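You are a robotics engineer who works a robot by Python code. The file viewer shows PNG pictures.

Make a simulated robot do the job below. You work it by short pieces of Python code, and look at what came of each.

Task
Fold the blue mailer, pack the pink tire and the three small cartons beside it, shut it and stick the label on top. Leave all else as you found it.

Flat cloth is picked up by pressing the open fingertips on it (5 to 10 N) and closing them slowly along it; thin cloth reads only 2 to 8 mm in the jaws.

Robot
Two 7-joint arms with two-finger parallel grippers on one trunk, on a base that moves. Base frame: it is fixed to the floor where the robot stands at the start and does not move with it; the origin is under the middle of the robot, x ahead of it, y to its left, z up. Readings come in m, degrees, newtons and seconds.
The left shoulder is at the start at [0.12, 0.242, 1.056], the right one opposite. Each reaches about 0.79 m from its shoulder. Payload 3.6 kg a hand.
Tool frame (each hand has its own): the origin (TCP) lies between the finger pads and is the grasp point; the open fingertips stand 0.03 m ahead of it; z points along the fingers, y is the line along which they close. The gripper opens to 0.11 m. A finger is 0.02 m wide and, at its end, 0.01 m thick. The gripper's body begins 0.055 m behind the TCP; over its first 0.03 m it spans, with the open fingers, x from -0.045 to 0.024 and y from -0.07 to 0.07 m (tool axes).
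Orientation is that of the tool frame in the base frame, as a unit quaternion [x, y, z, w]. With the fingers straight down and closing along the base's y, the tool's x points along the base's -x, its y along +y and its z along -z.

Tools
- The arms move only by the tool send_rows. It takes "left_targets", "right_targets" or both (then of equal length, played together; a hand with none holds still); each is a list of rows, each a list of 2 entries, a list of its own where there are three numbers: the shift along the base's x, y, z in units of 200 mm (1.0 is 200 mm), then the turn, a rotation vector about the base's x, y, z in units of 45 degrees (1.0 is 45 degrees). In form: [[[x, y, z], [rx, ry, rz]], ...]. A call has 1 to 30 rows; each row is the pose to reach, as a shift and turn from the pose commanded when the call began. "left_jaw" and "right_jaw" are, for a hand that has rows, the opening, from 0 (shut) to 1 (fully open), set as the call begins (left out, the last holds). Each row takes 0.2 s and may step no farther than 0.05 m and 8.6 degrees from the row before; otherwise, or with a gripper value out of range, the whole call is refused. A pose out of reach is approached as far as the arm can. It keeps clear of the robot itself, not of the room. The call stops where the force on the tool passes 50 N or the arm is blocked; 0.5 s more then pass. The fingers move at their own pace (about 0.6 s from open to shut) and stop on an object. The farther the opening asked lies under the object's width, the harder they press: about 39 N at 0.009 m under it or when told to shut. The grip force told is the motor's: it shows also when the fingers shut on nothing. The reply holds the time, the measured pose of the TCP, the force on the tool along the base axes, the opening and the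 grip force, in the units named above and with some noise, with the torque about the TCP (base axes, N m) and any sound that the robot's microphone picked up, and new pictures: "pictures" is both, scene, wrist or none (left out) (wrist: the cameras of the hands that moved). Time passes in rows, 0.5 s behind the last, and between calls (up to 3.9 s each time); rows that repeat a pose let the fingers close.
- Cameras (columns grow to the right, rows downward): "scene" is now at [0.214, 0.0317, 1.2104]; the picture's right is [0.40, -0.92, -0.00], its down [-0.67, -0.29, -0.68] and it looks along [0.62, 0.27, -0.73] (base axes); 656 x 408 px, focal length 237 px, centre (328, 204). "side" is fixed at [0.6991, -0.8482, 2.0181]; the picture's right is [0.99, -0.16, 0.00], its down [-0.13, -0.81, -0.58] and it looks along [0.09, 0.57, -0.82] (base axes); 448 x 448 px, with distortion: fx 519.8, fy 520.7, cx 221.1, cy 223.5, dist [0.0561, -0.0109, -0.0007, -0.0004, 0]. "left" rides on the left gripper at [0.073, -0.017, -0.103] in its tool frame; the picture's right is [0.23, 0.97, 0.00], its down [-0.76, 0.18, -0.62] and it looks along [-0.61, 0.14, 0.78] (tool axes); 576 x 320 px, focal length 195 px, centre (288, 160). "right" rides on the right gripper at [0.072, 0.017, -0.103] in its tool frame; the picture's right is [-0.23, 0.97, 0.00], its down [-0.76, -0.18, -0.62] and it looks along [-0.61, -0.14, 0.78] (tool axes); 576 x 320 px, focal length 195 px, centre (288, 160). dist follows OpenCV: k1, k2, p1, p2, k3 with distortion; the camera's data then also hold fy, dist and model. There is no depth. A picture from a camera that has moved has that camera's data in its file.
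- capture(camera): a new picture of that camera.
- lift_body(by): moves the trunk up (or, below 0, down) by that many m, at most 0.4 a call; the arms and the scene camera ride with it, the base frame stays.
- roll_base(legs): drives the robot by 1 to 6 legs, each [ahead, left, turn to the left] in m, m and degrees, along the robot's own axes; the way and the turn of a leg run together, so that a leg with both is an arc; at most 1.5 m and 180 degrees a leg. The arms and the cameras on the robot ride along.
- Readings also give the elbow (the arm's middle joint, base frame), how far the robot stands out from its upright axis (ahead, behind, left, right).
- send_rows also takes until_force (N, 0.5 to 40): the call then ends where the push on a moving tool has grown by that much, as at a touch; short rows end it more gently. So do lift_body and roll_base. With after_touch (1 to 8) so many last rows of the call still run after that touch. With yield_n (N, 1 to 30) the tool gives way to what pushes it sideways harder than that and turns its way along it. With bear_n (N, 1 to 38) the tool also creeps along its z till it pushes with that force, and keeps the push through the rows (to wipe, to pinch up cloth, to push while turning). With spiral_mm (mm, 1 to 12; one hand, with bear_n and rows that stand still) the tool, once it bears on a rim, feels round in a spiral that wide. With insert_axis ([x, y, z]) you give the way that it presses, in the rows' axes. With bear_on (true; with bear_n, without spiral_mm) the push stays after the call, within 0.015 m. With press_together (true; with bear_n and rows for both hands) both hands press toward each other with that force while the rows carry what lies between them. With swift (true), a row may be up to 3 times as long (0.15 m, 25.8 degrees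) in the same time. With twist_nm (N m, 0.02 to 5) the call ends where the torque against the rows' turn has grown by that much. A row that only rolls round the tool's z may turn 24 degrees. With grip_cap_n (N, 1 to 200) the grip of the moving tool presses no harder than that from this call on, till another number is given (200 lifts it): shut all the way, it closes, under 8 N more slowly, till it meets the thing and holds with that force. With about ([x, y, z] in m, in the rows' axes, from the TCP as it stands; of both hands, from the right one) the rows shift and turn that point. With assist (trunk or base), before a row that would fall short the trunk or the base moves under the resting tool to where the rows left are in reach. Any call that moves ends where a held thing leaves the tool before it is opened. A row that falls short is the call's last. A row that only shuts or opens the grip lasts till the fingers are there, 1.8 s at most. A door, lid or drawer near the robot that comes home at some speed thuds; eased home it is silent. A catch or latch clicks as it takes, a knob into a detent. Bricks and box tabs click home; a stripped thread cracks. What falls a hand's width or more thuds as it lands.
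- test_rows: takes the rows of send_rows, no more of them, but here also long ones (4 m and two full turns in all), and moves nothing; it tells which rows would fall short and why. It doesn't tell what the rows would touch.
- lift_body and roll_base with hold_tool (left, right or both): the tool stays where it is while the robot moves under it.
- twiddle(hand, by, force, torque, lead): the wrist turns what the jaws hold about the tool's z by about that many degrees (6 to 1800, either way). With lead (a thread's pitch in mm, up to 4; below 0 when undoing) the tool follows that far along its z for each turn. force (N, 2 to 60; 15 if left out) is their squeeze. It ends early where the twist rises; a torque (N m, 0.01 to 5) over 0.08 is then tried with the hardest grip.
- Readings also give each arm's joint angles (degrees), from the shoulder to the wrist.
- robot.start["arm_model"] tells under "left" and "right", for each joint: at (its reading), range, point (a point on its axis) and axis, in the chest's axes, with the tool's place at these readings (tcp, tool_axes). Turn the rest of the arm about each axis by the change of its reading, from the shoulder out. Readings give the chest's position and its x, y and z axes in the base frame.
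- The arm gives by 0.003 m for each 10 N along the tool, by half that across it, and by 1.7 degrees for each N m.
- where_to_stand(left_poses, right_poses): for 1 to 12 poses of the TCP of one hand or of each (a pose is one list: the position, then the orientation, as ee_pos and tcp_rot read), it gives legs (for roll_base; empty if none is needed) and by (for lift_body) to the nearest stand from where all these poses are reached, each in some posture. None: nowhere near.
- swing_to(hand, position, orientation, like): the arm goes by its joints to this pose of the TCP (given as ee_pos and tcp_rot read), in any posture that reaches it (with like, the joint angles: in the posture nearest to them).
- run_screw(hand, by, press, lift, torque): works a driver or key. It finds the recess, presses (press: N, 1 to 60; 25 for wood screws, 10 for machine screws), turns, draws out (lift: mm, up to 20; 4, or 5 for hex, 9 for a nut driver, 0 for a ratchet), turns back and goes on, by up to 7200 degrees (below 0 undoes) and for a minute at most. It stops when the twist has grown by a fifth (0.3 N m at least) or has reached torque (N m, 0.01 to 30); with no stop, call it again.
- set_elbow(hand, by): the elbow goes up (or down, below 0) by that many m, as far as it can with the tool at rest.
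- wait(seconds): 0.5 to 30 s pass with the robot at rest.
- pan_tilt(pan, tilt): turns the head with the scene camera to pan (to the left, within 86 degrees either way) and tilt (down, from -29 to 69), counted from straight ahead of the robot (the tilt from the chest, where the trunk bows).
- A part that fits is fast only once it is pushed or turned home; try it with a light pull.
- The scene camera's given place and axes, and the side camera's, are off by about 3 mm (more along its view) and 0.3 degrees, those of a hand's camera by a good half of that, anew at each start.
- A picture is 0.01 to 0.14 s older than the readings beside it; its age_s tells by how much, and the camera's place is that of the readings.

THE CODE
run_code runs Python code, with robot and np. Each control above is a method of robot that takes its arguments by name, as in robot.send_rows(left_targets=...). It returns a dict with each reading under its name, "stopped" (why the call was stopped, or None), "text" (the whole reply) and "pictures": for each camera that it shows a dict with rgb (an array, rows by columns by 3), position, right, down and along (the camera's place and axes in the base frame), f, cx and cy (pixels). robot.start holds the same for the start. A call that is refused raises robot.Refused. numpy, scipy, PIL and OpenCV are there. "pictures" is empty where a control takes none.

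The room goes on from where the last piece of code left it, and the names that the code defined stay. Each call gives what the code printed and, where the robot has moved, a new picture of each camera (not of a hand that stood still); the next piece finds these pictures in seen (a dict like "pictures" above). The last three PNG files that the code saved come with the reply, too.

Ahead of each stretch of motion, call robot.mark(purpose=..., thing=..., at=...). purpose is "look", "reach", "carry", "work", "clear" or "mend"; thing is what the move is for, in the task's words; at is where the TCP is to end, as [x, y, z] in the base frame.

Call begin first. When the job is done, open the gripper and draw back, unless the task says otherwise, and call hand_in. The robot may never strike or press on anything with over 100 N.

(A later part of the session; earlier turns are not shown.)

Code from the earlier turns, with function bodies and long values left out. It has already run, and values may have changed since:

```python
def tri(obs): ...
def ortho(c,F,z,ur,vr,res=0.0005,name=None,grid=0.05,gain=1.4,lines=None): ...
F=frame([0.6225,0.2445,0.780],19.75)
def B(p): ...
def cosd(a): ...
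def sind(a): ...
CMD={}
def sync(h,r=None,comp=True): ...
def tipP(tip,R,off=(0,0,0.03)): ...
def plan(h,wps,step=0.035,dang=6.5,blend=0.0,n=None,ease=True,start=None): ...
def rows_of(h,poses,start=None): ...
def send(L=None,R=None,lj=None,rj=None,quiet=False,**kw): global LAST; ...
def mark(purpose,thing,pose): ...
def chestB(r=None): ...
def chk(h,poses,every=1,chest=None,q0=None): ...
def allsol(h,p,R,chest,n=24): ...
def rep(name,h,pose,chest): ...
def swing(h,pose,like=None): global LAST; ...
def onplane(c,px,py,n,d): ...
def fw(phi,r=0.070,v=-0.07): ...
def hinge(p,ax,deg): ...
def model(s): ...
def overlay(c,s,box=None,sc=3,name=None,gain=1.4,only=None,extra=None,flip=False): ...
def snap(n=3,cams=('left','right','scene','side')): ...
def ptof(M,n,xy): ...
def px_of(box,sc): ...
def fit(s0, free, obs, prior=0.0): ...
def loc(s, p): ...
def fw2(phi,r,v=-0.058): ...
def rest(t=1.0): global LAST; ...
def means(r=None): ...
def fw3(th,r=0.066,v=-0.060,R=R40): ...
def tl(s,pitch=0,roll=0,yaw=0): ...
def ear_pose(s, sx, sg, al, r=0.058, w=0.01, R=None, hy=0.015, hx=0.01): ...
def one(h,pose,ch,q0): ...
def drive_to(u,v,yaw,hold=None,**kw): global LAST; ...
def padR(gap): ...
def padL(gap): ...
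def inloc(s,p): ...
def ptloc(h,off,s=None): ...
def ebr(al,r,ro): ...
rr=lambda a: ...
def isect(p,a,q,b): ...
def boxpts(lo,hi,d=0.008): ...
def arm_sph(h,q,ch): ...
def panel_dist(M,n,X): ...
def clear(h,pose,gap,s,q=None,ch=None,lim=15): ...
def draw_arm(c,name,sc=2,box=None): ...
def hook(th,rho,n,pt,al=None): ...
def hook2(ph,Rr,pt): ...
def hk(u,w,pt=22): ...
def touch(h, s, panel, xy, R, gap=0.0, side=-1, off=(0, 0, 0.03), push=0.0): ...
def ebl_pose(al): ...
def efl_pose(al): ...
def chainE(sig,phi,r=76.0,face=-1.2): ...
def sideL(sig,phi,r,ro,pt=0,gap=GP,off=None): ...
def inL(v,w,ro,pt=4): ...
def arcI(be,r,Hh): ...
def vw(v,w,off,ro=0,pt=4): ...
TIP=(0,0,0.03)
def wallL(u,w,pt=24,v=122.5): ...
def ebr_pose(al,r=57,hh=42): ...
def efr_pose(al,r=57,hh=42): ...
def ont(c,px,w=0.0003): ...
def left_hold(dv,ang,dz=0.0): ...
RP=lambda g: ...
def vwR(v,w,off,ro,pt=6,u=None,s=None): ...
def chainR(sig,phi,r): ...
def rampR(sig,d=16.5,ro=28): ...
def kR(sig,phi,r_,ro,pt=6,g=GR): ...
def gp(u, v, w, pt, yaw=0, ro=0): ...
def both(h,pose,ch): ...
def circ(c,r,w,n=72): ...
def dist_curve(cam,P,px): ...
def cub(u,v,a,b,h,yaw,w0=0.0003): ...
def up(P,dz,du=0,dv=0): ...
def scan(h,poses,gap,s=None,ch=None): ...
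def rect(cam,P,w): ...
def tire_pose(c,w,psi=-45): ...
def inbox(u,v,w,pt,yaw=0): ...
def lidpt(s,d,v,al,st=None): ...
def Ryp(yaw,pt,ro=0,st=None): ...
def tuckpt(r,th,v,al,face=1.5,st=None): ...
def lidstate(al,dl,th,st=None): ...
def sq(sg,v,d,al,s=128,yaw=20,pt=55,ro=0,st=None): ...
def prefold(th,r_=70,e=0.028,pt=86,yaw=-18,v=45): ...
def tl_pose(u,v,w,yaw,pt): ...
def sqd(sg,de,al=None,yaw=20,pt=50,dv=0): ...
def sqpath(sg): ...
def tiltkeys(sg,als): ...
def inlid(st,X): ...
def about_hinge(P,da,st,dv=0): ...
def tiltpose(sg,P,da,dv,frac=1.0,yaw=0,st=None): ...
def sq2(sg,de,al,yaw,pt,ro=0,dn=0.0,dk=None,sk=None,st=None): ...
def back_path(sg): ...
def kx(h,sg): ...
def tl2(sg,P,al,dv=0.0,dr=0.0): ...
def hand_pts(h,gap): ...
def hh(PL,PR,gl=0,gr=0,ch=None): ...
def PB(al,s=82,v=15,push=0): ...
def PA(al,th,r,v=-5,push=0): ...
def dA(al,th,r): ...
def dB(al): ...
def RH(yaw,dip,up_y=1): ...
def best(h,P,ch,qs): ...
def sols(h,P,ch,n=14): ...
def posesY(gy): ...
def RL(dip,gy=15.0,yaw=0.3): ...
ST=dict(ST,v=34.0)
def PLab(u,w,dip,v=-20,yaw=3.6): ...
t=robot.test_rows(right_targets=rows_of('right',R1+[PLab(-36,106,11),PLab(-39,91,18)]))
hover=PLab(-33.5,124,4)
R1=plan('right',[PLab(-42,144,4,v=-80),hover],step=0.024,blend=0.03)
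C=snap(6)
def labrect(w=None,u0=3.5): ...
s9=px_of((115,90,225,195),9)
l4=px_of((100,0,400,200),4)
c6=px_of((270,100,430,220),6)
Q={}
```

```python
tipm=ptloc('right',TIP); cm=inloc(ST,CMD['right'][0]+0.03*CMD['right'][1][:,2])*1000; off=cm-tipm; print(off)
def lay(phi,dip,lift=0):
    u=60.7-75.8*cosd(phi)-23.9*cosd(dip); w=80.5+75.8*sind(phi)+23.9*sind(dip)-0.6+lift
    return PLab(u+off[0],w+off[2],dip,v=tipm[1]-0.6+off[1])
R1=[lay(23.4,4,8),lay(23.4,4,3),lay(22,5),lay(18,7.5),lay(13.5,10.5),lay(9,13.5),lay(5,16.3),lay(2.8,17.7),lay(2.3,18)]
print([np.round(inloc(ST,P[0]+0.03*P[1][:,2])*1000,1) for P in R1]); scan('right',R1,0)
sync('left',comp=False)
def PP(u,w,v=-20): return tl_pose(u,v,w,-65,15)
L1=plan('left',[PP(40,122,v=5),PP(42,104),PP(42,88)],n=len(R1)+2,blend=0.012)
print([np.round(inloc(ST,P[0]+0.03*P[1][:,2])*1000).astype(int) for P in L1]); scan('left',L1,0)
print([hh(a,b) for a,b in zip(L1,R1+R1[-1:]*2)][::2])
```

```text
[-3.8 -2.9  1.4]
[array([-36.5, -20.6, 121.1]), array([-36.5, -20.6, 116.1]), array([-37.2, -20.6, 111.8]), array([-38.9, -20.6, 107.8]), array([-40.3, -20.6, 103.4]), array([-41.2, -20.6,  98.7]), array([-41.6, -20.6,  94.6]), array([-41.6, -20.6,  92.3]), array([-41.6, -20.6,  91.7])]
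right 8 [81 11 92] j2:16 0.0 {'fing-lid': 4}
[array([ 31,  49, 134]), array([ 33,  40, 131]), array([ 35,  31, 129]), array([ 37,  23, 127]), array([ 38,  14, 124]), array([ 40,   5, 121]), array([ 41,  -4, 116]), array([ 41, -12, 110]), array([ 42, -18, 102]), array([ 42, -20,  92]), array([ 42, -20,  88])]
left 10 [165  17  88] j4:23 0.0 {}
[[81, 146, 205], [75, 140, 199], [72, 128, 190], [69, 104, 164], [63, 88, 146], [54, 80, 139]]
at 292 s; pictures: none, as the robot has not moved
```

```python
mark('carry','label',R1[-1])
r=send(L=L1,R=R1)
C=snap(4)
print(ptloc('right',TIP),ptloc('left',TIP))
overlay(C['left'],ST,(60,0,460,220),3,'a.png',gain=1.1,only=['lid'],extra=[labrect()])
overlay(C['right'],None,(180,20,380,200),5,'b.png',gain=1.5)
overlay(C['side'],ST,(115,90,225,195),9,'c.png',gain=1.1,only=['lid'],extra=[labrect()]);
```

```text
left tip [164.5  15.2  87.7] z [ 0.12 -0.22 -0.97] x [-0.45  0.85 -0.25] F [ 1.16 -0.31 -0.2 ] M [ 0.015 -0.016 -0.01 ] gap 0.0 grip 30.8 q [ 106   12  -75   24  116 -100   -6] dcmd [ 0.  -1.4 -0.6]
right tip [84.  10.7 90.2] z [ 0.9   0.32 -0.3 ] x [-0.31  0.95  0.08] F [ 1.49 -0.   -0.7 ] M [0.067 0.008 0.04 ] gap 0.2 grip 38.7 q [ 103   -4 -109   76   20  -52 -152] dcmd [ 2.9 -0.4 -1.9]
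t 295.1 stopped None ["left joints allow a turn about the tool's z of: [160.0, -180.0]", "right joints allow a turn about the tool's z of: [190.0, -60.0]", 'stops so far: 1, the hardest at 52 N']
[-38.7 -21.1  89.9] [ 41.8 -21.3  87.4]
at 295 s; pictures: scene, right, left, side, a.png, b.png, c.png
```

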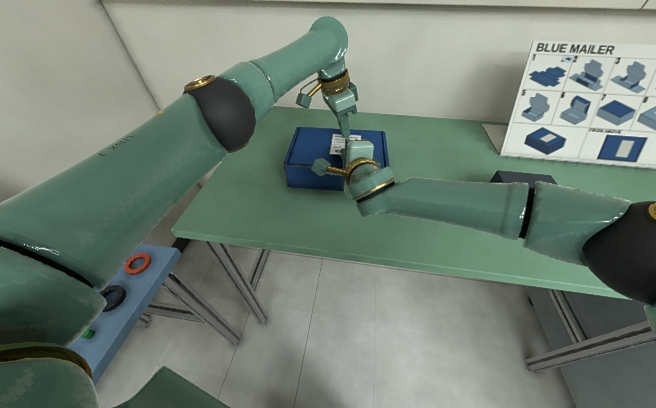

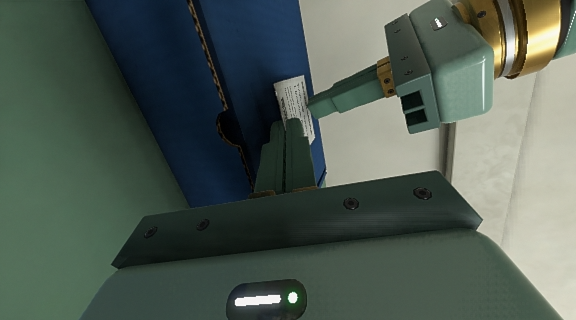

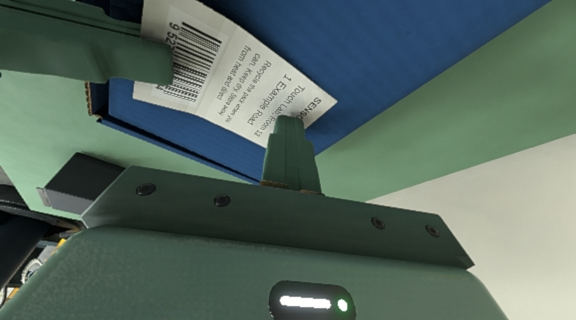

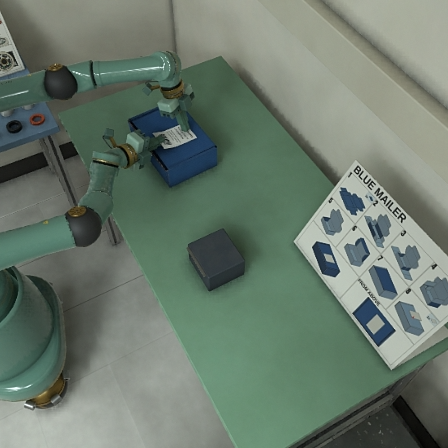

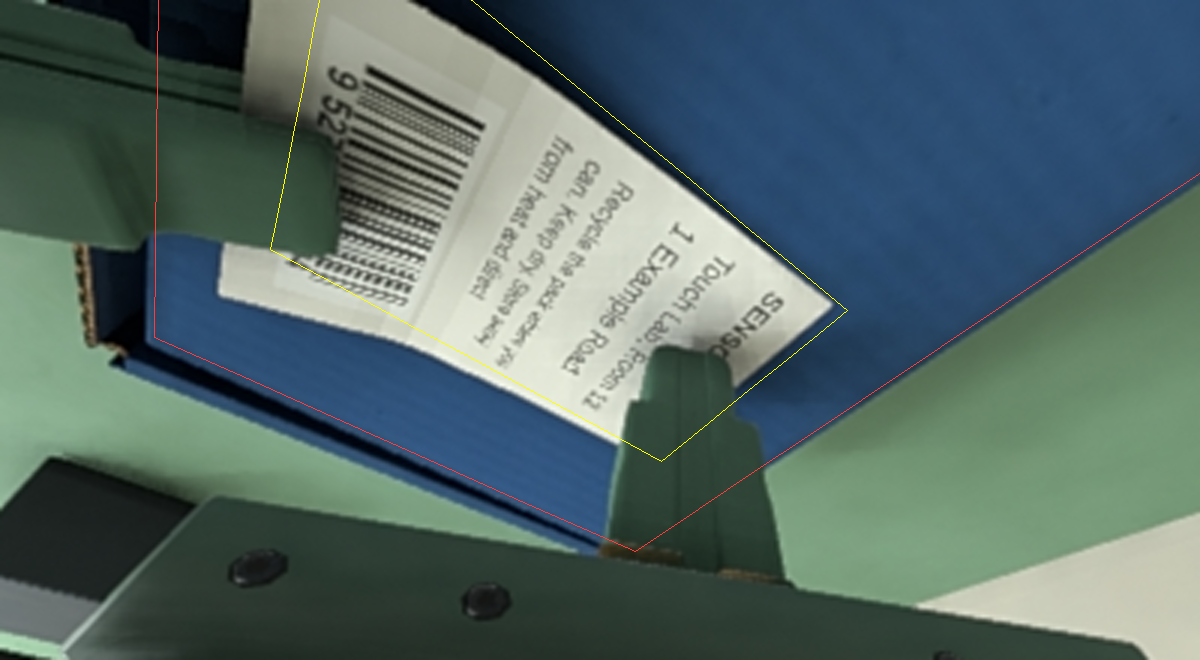

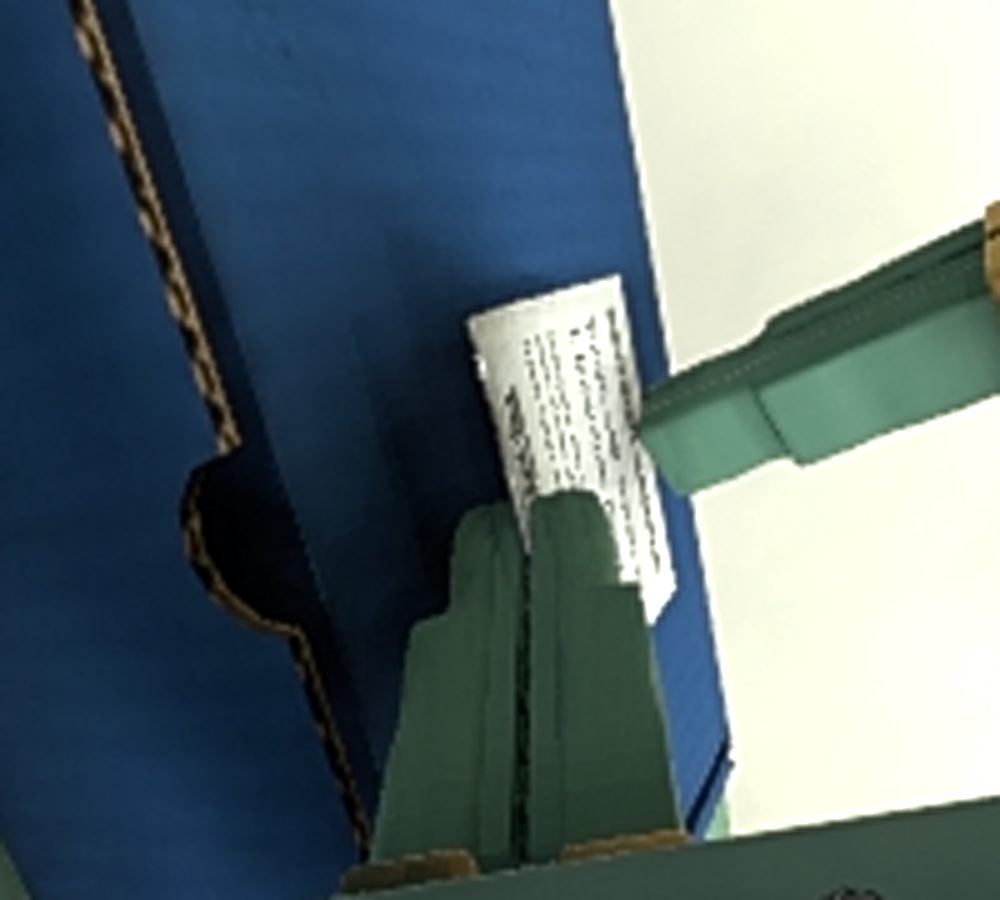

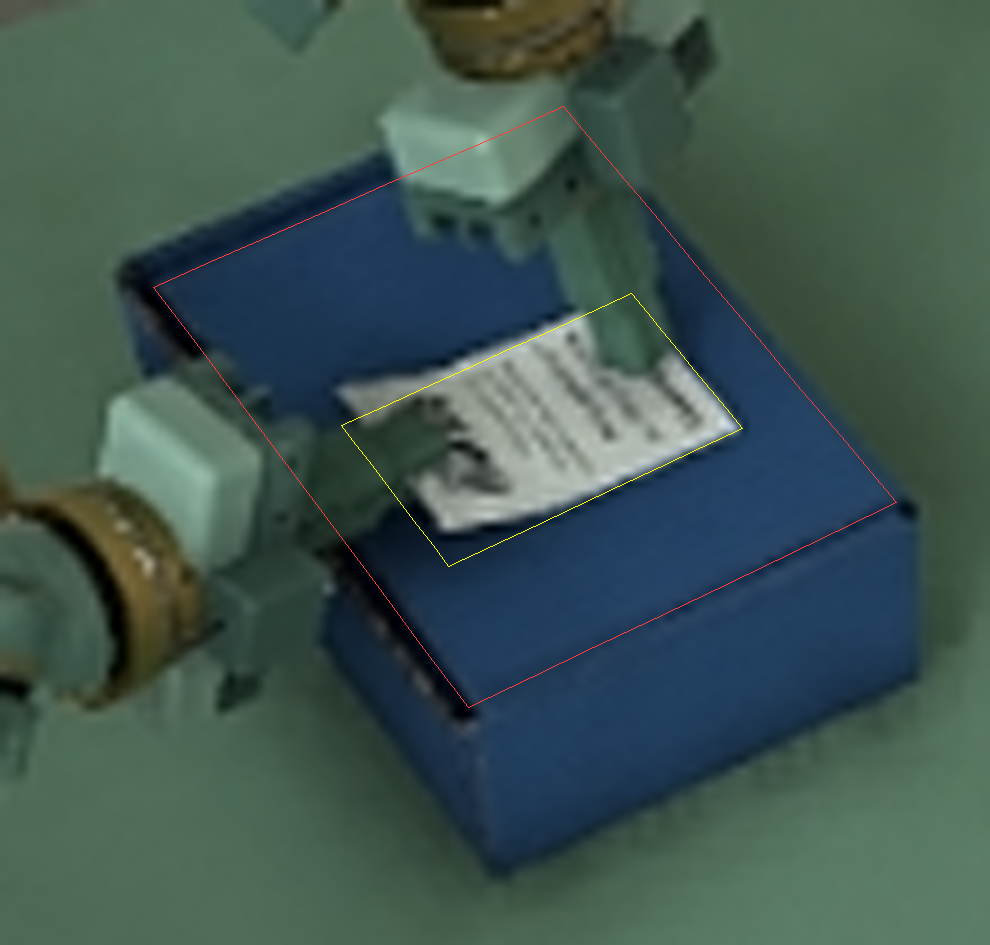

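```python
P=CMD['left']; mark('work','label (press it on)',PP(42,82))
r=send(L=[up(P,-0.004),up(P,-0.005),up(P,-0.005),up(P,-0.005),up(P,-0.005)],bear_n=10,insert_axis=[0,0,-1],bear_on=True)
print(r['text'][-700:])
C=snap(4)
print(ptloc('right',TIP),ptloc('left',TIP))
overlay(C['left'],ST,(60,0,460,220),3,'a.png',gain=1.1,only=['lid'],extra=[labrect()])
overlay(C['right'],None,(180,20,380,200),5,'b.png',gain=1.5);
```

```text
left tip [164.5  15.6  81.8] z [ 0.13 -0.23 -0.97] x [-0.45  0.85 -0.26] F [-0.22 -0.03  9.7 ] M [ 0.025 -0.02   0.01 ] gap 0.0 grip 30.6 q [105  13 -75  25 115 -99  -6] dcmd [-0.2  0.3  2.8]
right tip [83.8 10.8 90.2] z [ 0.9   0.32 -0.3 ] x [-0.31  0.95  0.08] F [1.72 0.34 0.5 ] M [-0.011 -0.06   0.01 ] gap 0.2 grip 38.6 q [ 103   -4 -109   76   20  -52 -152] dcmd [ 2.7 -0.4 -1.9]
t 296.3 stopped None ["left joints allow a turn about the tool's z of: [160.0, -180.0]", 'stops so far: 1, the hardest at 52 N']
8791]
right_tcp_rot: [0.375, 0.713, 0.546, 0.23]
right_ft_force: [1.5, 0.9, 0.5]
right_mean force: [2.07, 1.42, -0.2]
right_moment: [0.01, -0.06, 0.01]
right_finger_gap: 0.0002
right_gripper_force: 38.6
right_joint angles: [102.6, -3.9, -108.8, 75.8, 20.3, -51.6, -152.0]
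right_elbow: [0.4849, -0.1224, 1.0271]
left joints allow a turn about the tool's z of: [160.0, -180.0]
trunk travel left (down, up): [-0.177, 0.586]
robot x, y, heading: [0.0425, 0.0276, 5.9]
stands out: [0.799, 0.294, 0.347, 0.299]
chest position: [0.1405, 0.039, 1.0623]
chest axes: [[0.9552, 0.0965, -0.2798], [-0.1005, 0.9949, 0.0], [0.2783, 0.0281, 0.9601]]
head pan, tilt: [23.3, 47.3]
stops so far: 1, the hardest at 52 N
[-39.  -20.9  89.9] [ 41.9 -20.9  81.5]
at 296 s; pictures: scene, left, side, a.png, b.png
```

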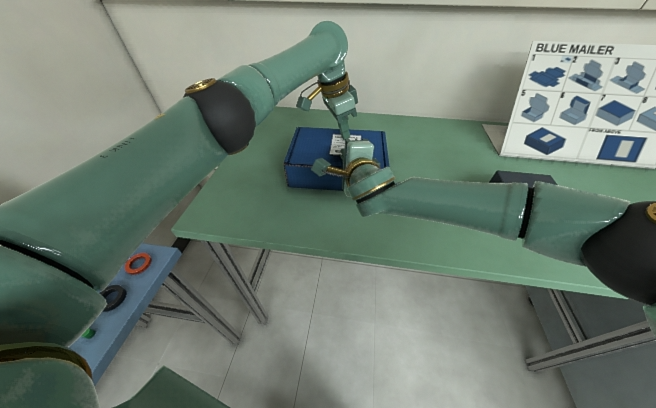

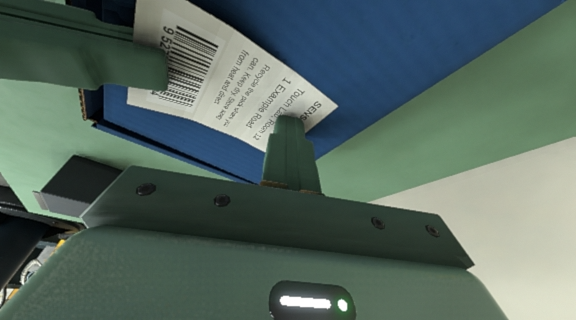

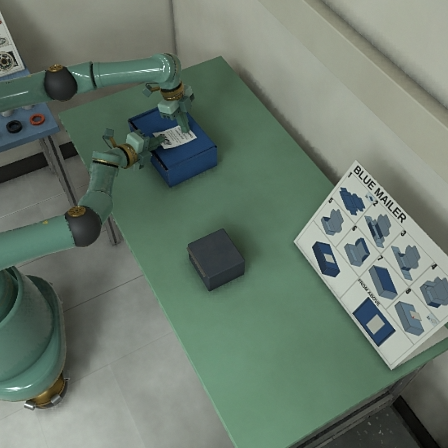

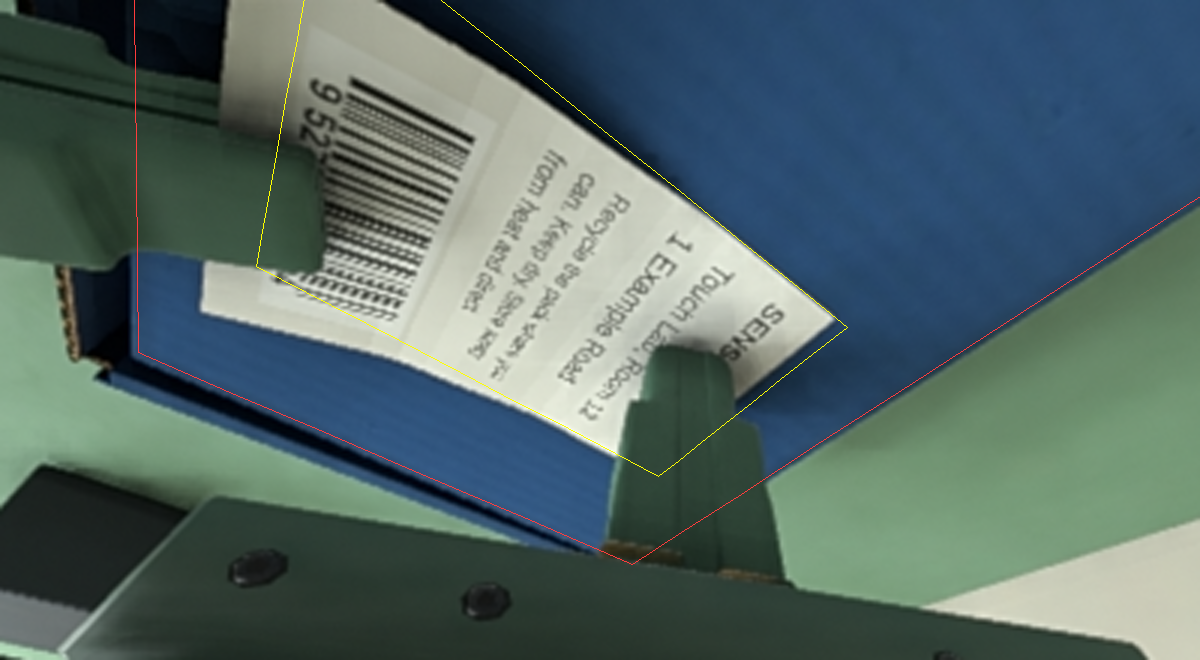

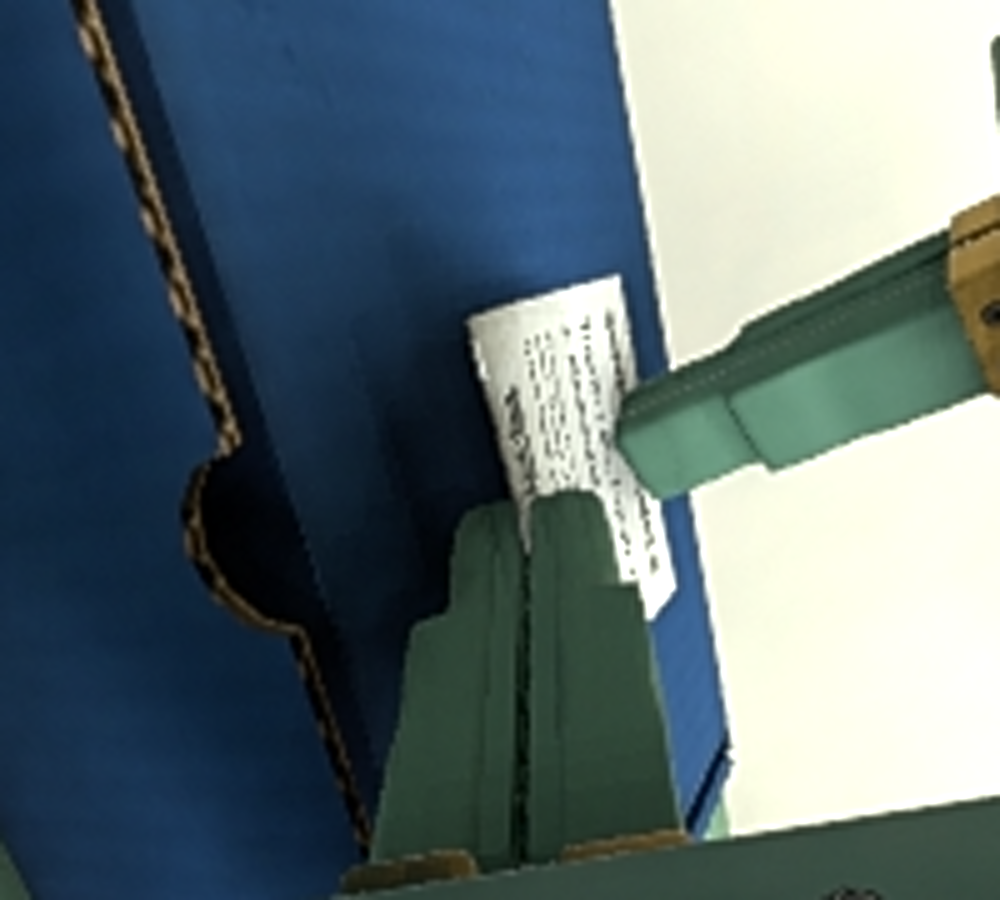

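```python
P=CMD['right']; z=P[1][:,2]
R1=[(P[0]+np.array([0,0,a])/1000-z*b/1000,P[1]) for a,b in ((1.5,0),(3,0.5),(3,5),(3,13),(3,23),(4,34),(6,42))]
mark('clear','label',R1[-1])
r=send(R=R1,rj=0.008)
C=snap(4)
overlay(C['left'],ST,(60,0,460,220),3,'a.png',gain=1.1,only=['lid'],extra=[labrect()])
overlay(C['right'],None,(180,20,380,200),5,'b.png',gain=1.5);
```

```text
left tip [164.4  15.5  81.8] z [ 0.12 -0.23 -0.97] x [-0.46  0.85 -0.26] F [-1.18  1.17 10.4 ] M [0.026 0.044 0.03 ] gap 0.0 grip 30.3 q [ 105   12  -75   24  115 -100   -7] dcmd [-0.2  0.2  2.8]
right tip [ 44.3  -3.3 109.1] z [ 0.9   0.32 -0.3 ] x [-0.31  0.95  0.08] F [ 0.3   0.53 -0.9 ] M [-0.009  0.003 -0.02 ] gap 7.9 grip 0.0 q [ 105    2 -107   90   24  -61 -150] dcmd [ 1.  -1.2 -1.5]
t 298.7 stopped None ["right joints allow a turn about the tool's z of: [200.0, -70.0]", 'stops so far: 1, the hardest at 52 N']
at 299 s; pictures: scene, right, side, a.png, b.png
```

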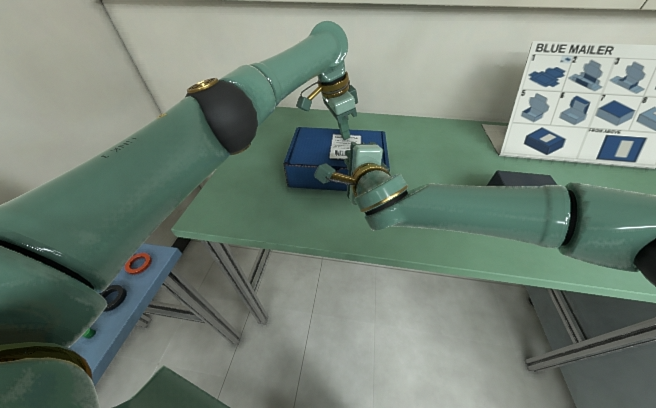

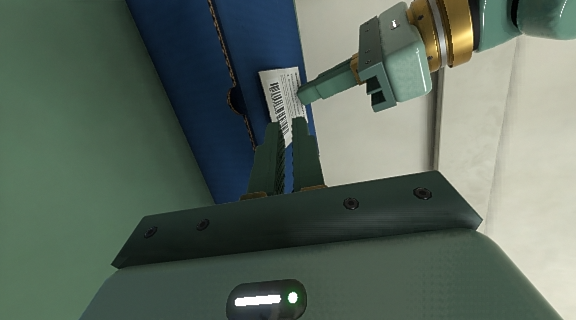

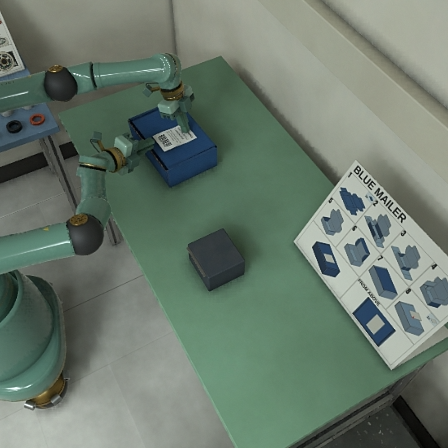

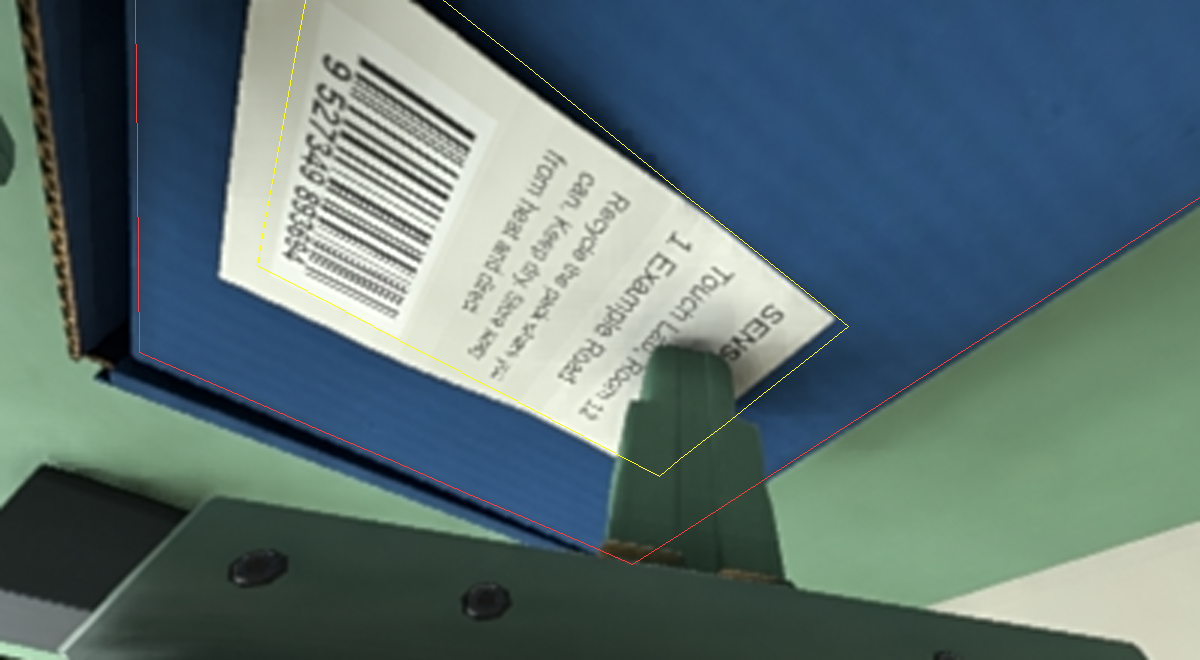

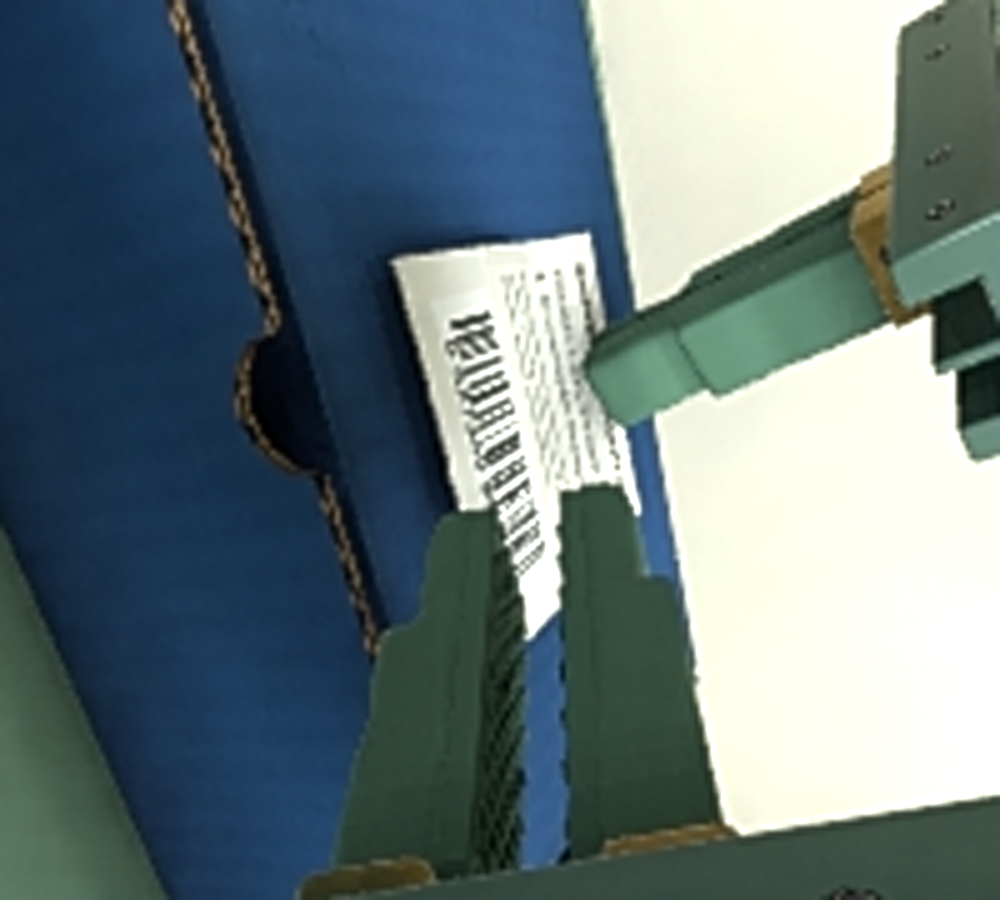

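```python
Rend=tipP([-0.10,-0.20,0.185],RL(15,yaw=3))
R1=plan('right',[up(CMD['right'],0.02,-0.04,-0.03),Rend],step=0.036,blend=0.03); n=len(R1); print(n); scan('right',R1,0.11)
def hop(u0,u1,w0,w1,h=8): return [PP(u0,w0+3.5),PP(u0+(u1-u0)*0.2,w0+h),PP(u0+(u1-u0)*0.6,w0+h+1),PP(u0+(u1-u0)*0.93,w1+h-2),PP(u1,w1+2.5)]
L1=hop(42,3,81.5,80.5)
print([hh(a,b,0,0.11) for a,b in zip(L1,R1)])
mark('work','label (press it on)',PP(3,80.5))
r=send(L=L1,R=R1,rj=0.11)
P=CMD['left']
r=send(L=[up(P,-0.003)]+[up(P,-0.004)]*3,bear_n=11,insert_axis=[0,0,-1])
C=snap(4); print(ptloc('left',TIP))
overlay(C['left'],ST,(60,0,460,220),3,'a.png',gain=1.1,only=['lid'],extra=[labrect()])
overlay(C['scene'],None,(270,100,430,220),6,'b.png',gain=1.1);
```

```text
9
right 7 [ -93 -189  182] j4:6 0.0 {}
right 8 [-100 -200  185] j4:4 0.0 {}
[[41, 78, 143], [63, 100, 173], [78, 114, 216], [94, 132, 249], [120, 160, 274]]
left tip [124.7  12.3  81.9] z [ 0.12 -0.23 -0.97] x [-0.46  0.85 -0.26] F [-0.55 -0.34  1.6 ] M [-0.025  0.02   0.   ] gap 0.0 grip 30.6 q [ 102   25  -76   53  116 -101   11] dcmd [-0.8 -2.  -1.4]
right tip [ -97.9 -199.6  182.6] z [ 0.92  0.31 -0.25] x [-0.3   0.95  0.07] F [-0.63  0.33  0.5 ] M [-0.013 -0.006 -0.02 ] gap 110.0 grip 0.1 q [ 116   48 -110  139   21  -65 -152] dcmd [ 2.2  0.3 -2.4]
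t 301.6 stopped None ["left joints allow a turn about the tool's z of: [180.0, -170.0]", "right joints allow a turn about the tool's z of: [360.0, -60.0]", 'stops so far: 1, the hardest at 52 N']
left tip [124.7  12.2  81.7] z [ 0.12 -0.23 -0.97] x [-0.46  0.85 -0.26] F [-0.31 -1.16 12.8 ] M [ 0.038 -0.014  0.02 ] gap 0.0 grip 30.1 q [ 102   25  -76   53  116 -100   11] dcmd [-0.3  0.2  3.7]
right tip [ -98.6 -199.9  183.9] z [ 0.92  0.31 -0.25] x [-0.3   0.95  0.07] F [-0.49 -0.46  0.5 ] M [ 0.041 -0.004  0.01 ] gap 110.0 grip 0.1 q [ 116   48 -110  139   21  -65 -152] dcmd [ 1.5 -0.1 -1.1]
t 302.6 stopped None ["left joints allow a turn about the tool's z of: [180.0, -170.0]", 'stops so far: 1, the hardest at 52 N']
[  2.  -21.9  81.4]
at 303 s; pictures: scene, right, left, side, a.png, b.png
```

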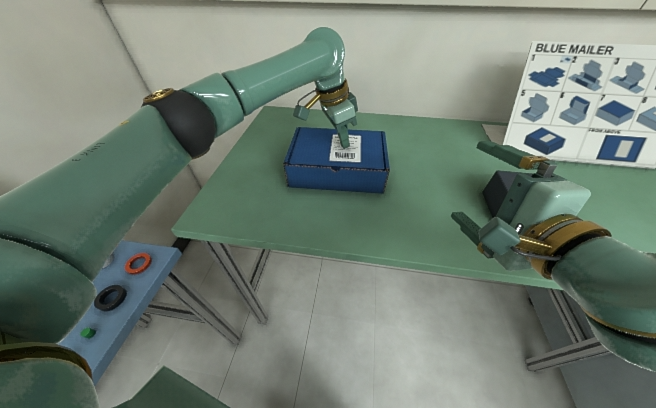

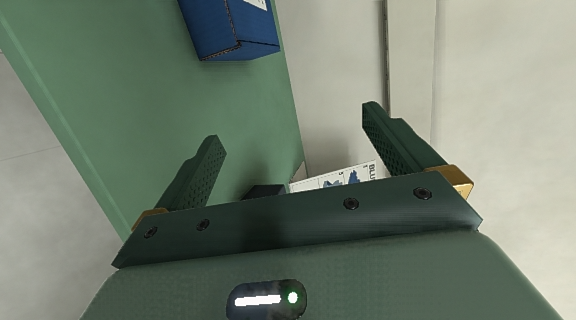

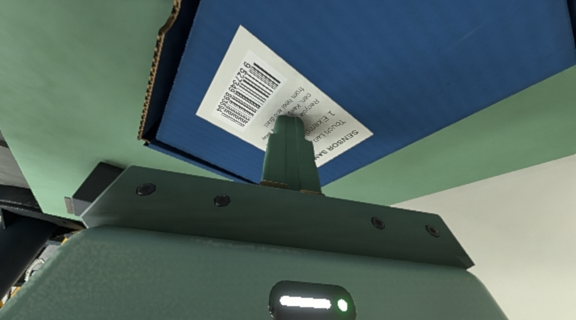

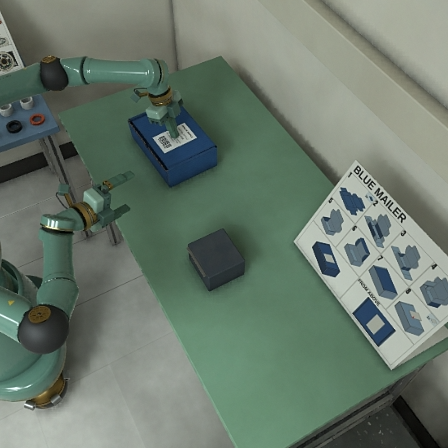

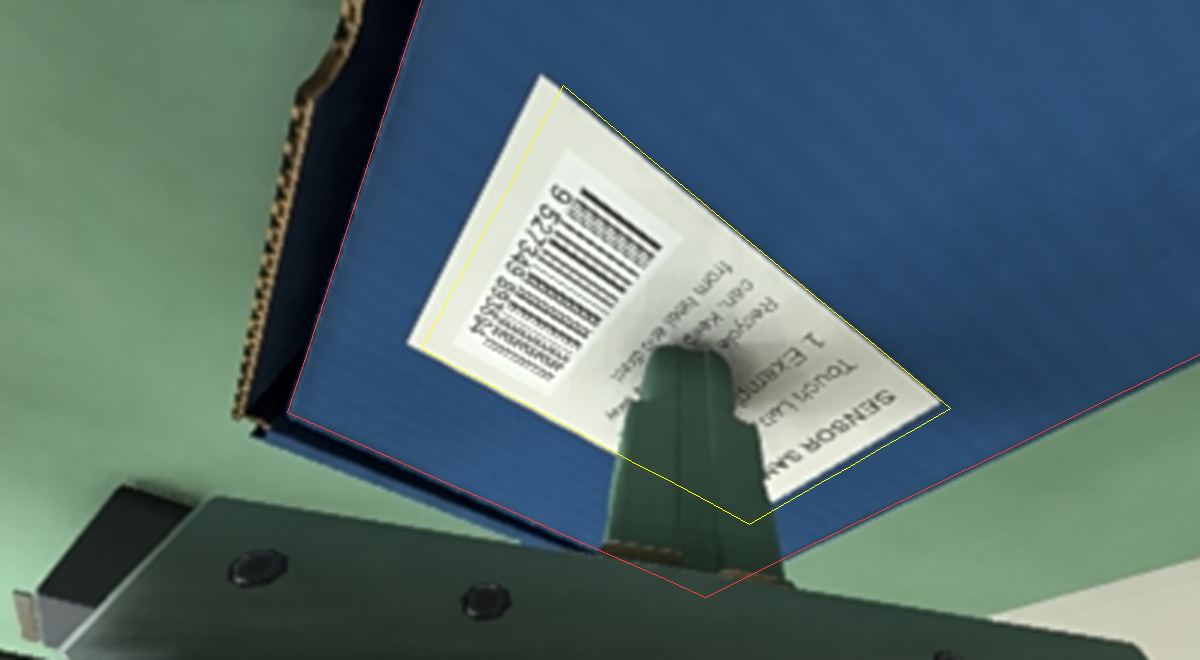

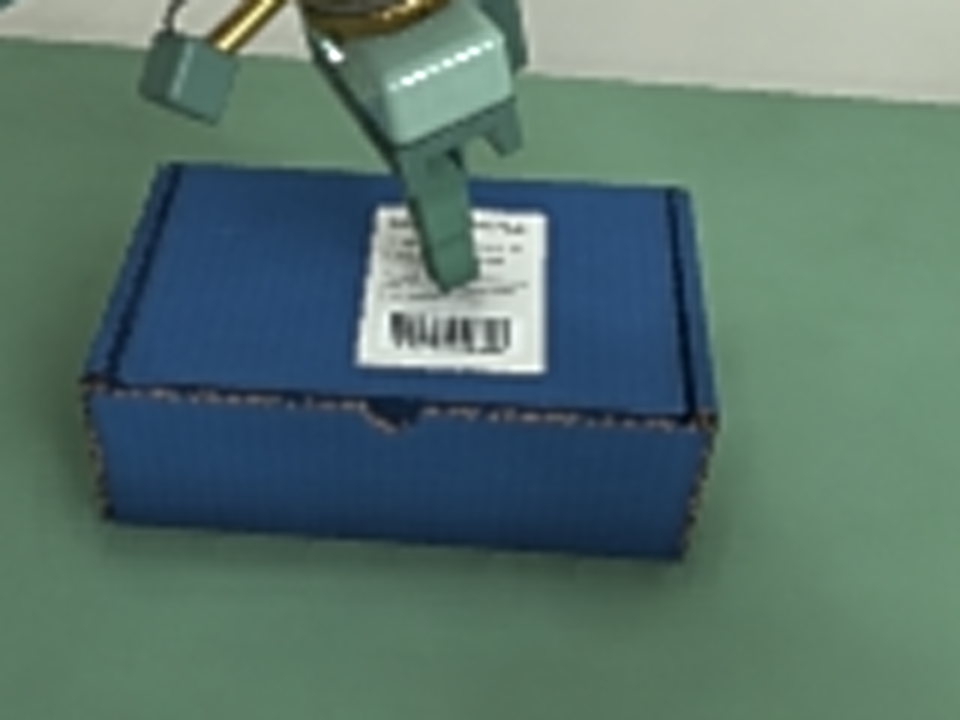

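```python
L1=hop(3,-38,81.4,80.6,h=7)
mark('work','label (press it on)',PP(-38,80.3))
r=send(L=L1,quiet=True)
P=CMD['left']
r=send(L=[up(P,-0.003)]+[up(P,-0.004)]*3,bear_n=11,insert_axis=[0,0,-1])
C=snap(4); print(ptloc('left',TIP))
overlay(C['left'],ST,(60,0,460,220),3,'a.png',gain=1.1,only=['lid'],extra=[labrect()])
overlay(C['scene'],None,(270,100,430,220),6,'b.png',gain=1.1);
```

```text
left tip [85.  12.6 81. ] z [ 0.13 -0.23 -0.96] x [-0.46  0.85 -0.27] F [-1.1   1.67 11.3 ] M [0.03  0.053 0.02 ] gap 0.0 grip 30.0 q [ 100   32  -77   71  115 -100   20] dcmd [-0.4  0.7  3.3]
right tip [ -98.7 -199.2  183.1] z [ 0.92  0.31 -0.25] x [-0.3   0.95  0.07] F [ 0.15 -0.16 -0.5 ] M [-0.019  0.007  0.01 ] gap 110.0 grip 0.0 q [ 116   48 -110  139   21  -65 -152] dcmd [ 1.3  0.6 -1.9]
t 304.9 stopped None ["left joints allow a turn about the tool's z of: [200.0, -160.0]", 'stops so far: 1, the hardest at 52 N']
[-37.7 -19.2  80.7]
at 305 s; pictures: scene, left, side, a.png, b.png
```

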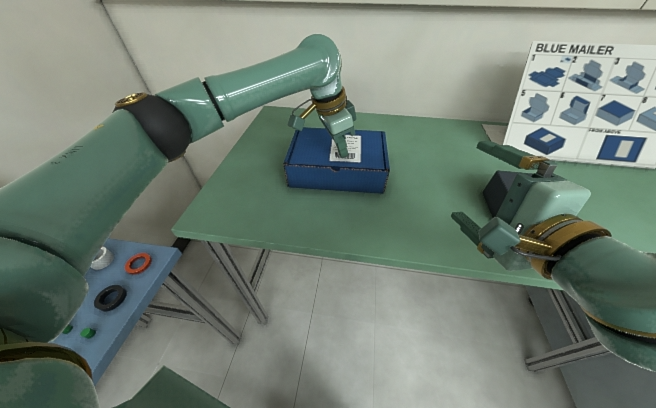

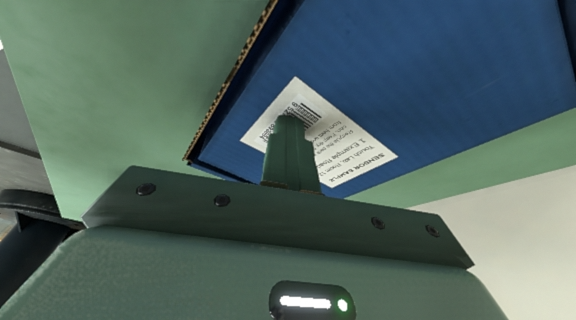

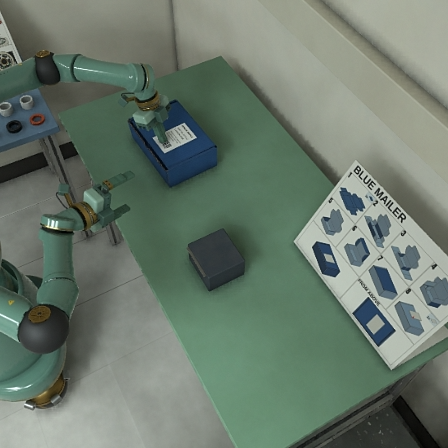

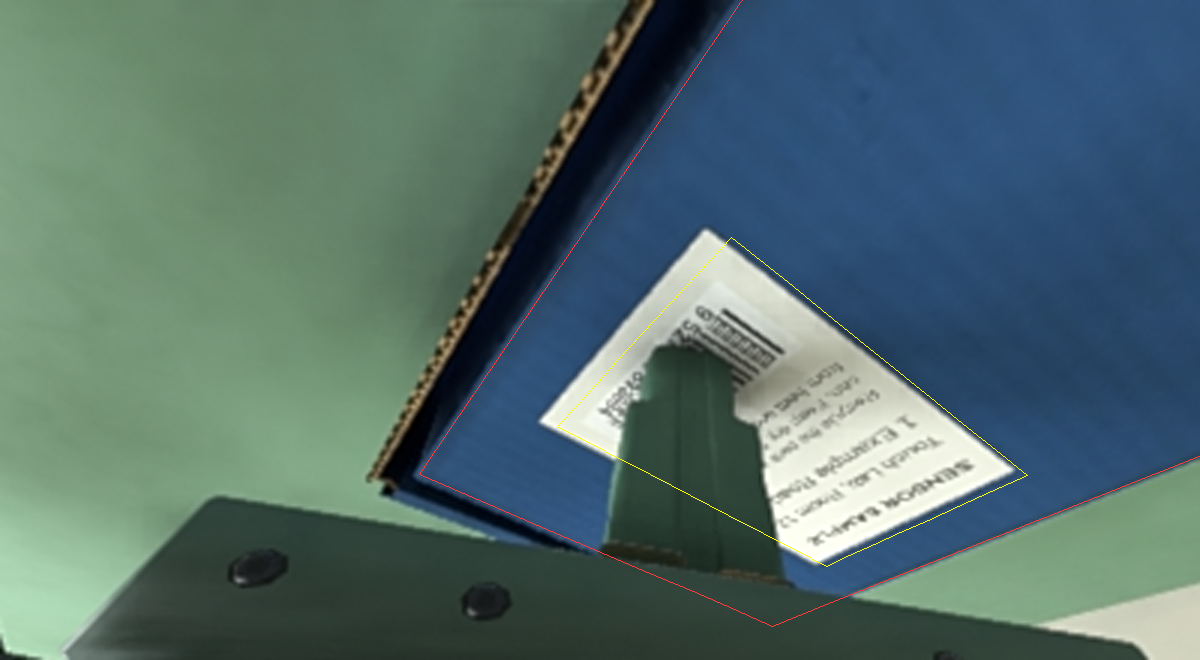

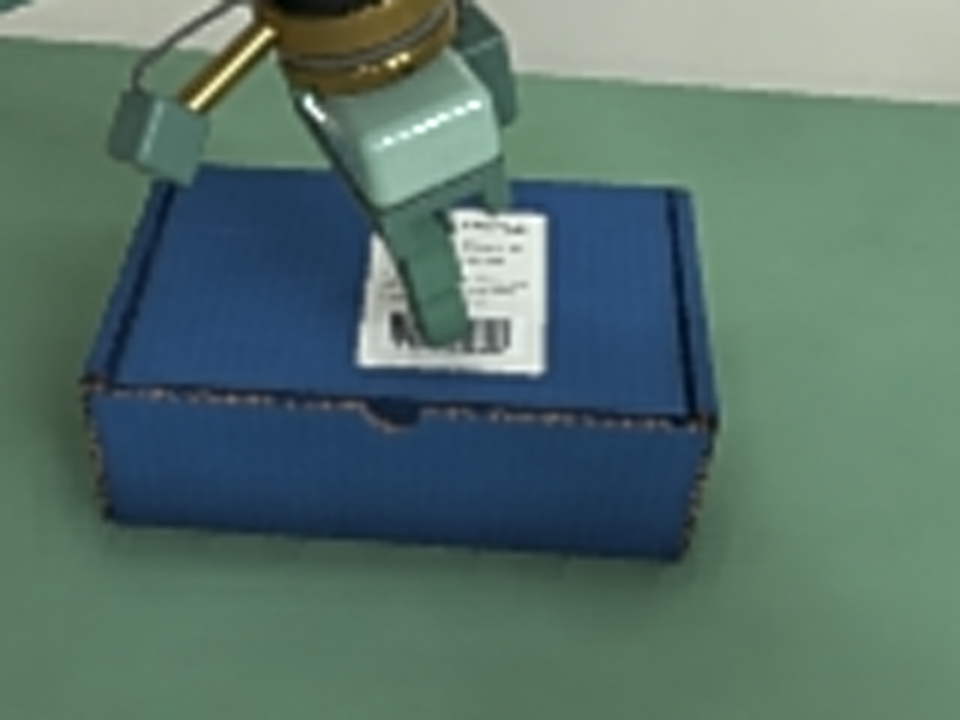

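```python
Lmid=tl_pose(-50,30,125,-65,22)
L1=plan('left',[up(CMD['left'],0.018),Lmid],step=0.025,blend=0.012)
mark('clear','label',Lmid)
r=send(L=L1)
C=snap(6)
overlay(C['left'],None,(180,20,480,220),4,'a.png',gain=1.1)
overlay(C['right'],None,(170,0,310,80),7,'b.png',gain=1.4)
ortho(C['side'],F,0.0795,(0.01,0.24),(-0.12,0.18),res=0.0003,name='c.png',grid=0.02,gain=1.2,lines=[np.vstack([model(ST)['lid'],model(ST)['lid'][:1]]),labrect()]);
```

```text
left tip [ 71.3  61.3 121.2] z [ 0.17 -0.32 -0.93] x [-0.44  0.82 -0.36] F [ 0.25 -0.2   0.8 ] M [ 0.003 -0.022 -0.02 ] gap 0.0 grip 30.0 q [101  45 -72  84 119 -99  20] dcmd [ 1.7  0.  -4. ]
right tip [ -98.1 -200.3  182.9] z [ 0.92  0.31 -0.25] x [-0.3   0.95  0.07] F [ 0.07  1.67 -0.1 ] M [-0.009  0.003  0.02 ] gap 110.0 grip 0.1 q [ 116   48 -110  139   21  -65 -152] dcmd [ 1.9 -0.5 -2.1]
t 307.1 stopped None ["left joints allow a turn about the tool's z of: [200.0, -160.0]", 'stops so far: 1, the hardest at 52 N']
at 307 s; pictures: scene, left, side, a.png, b.png, c.png
```

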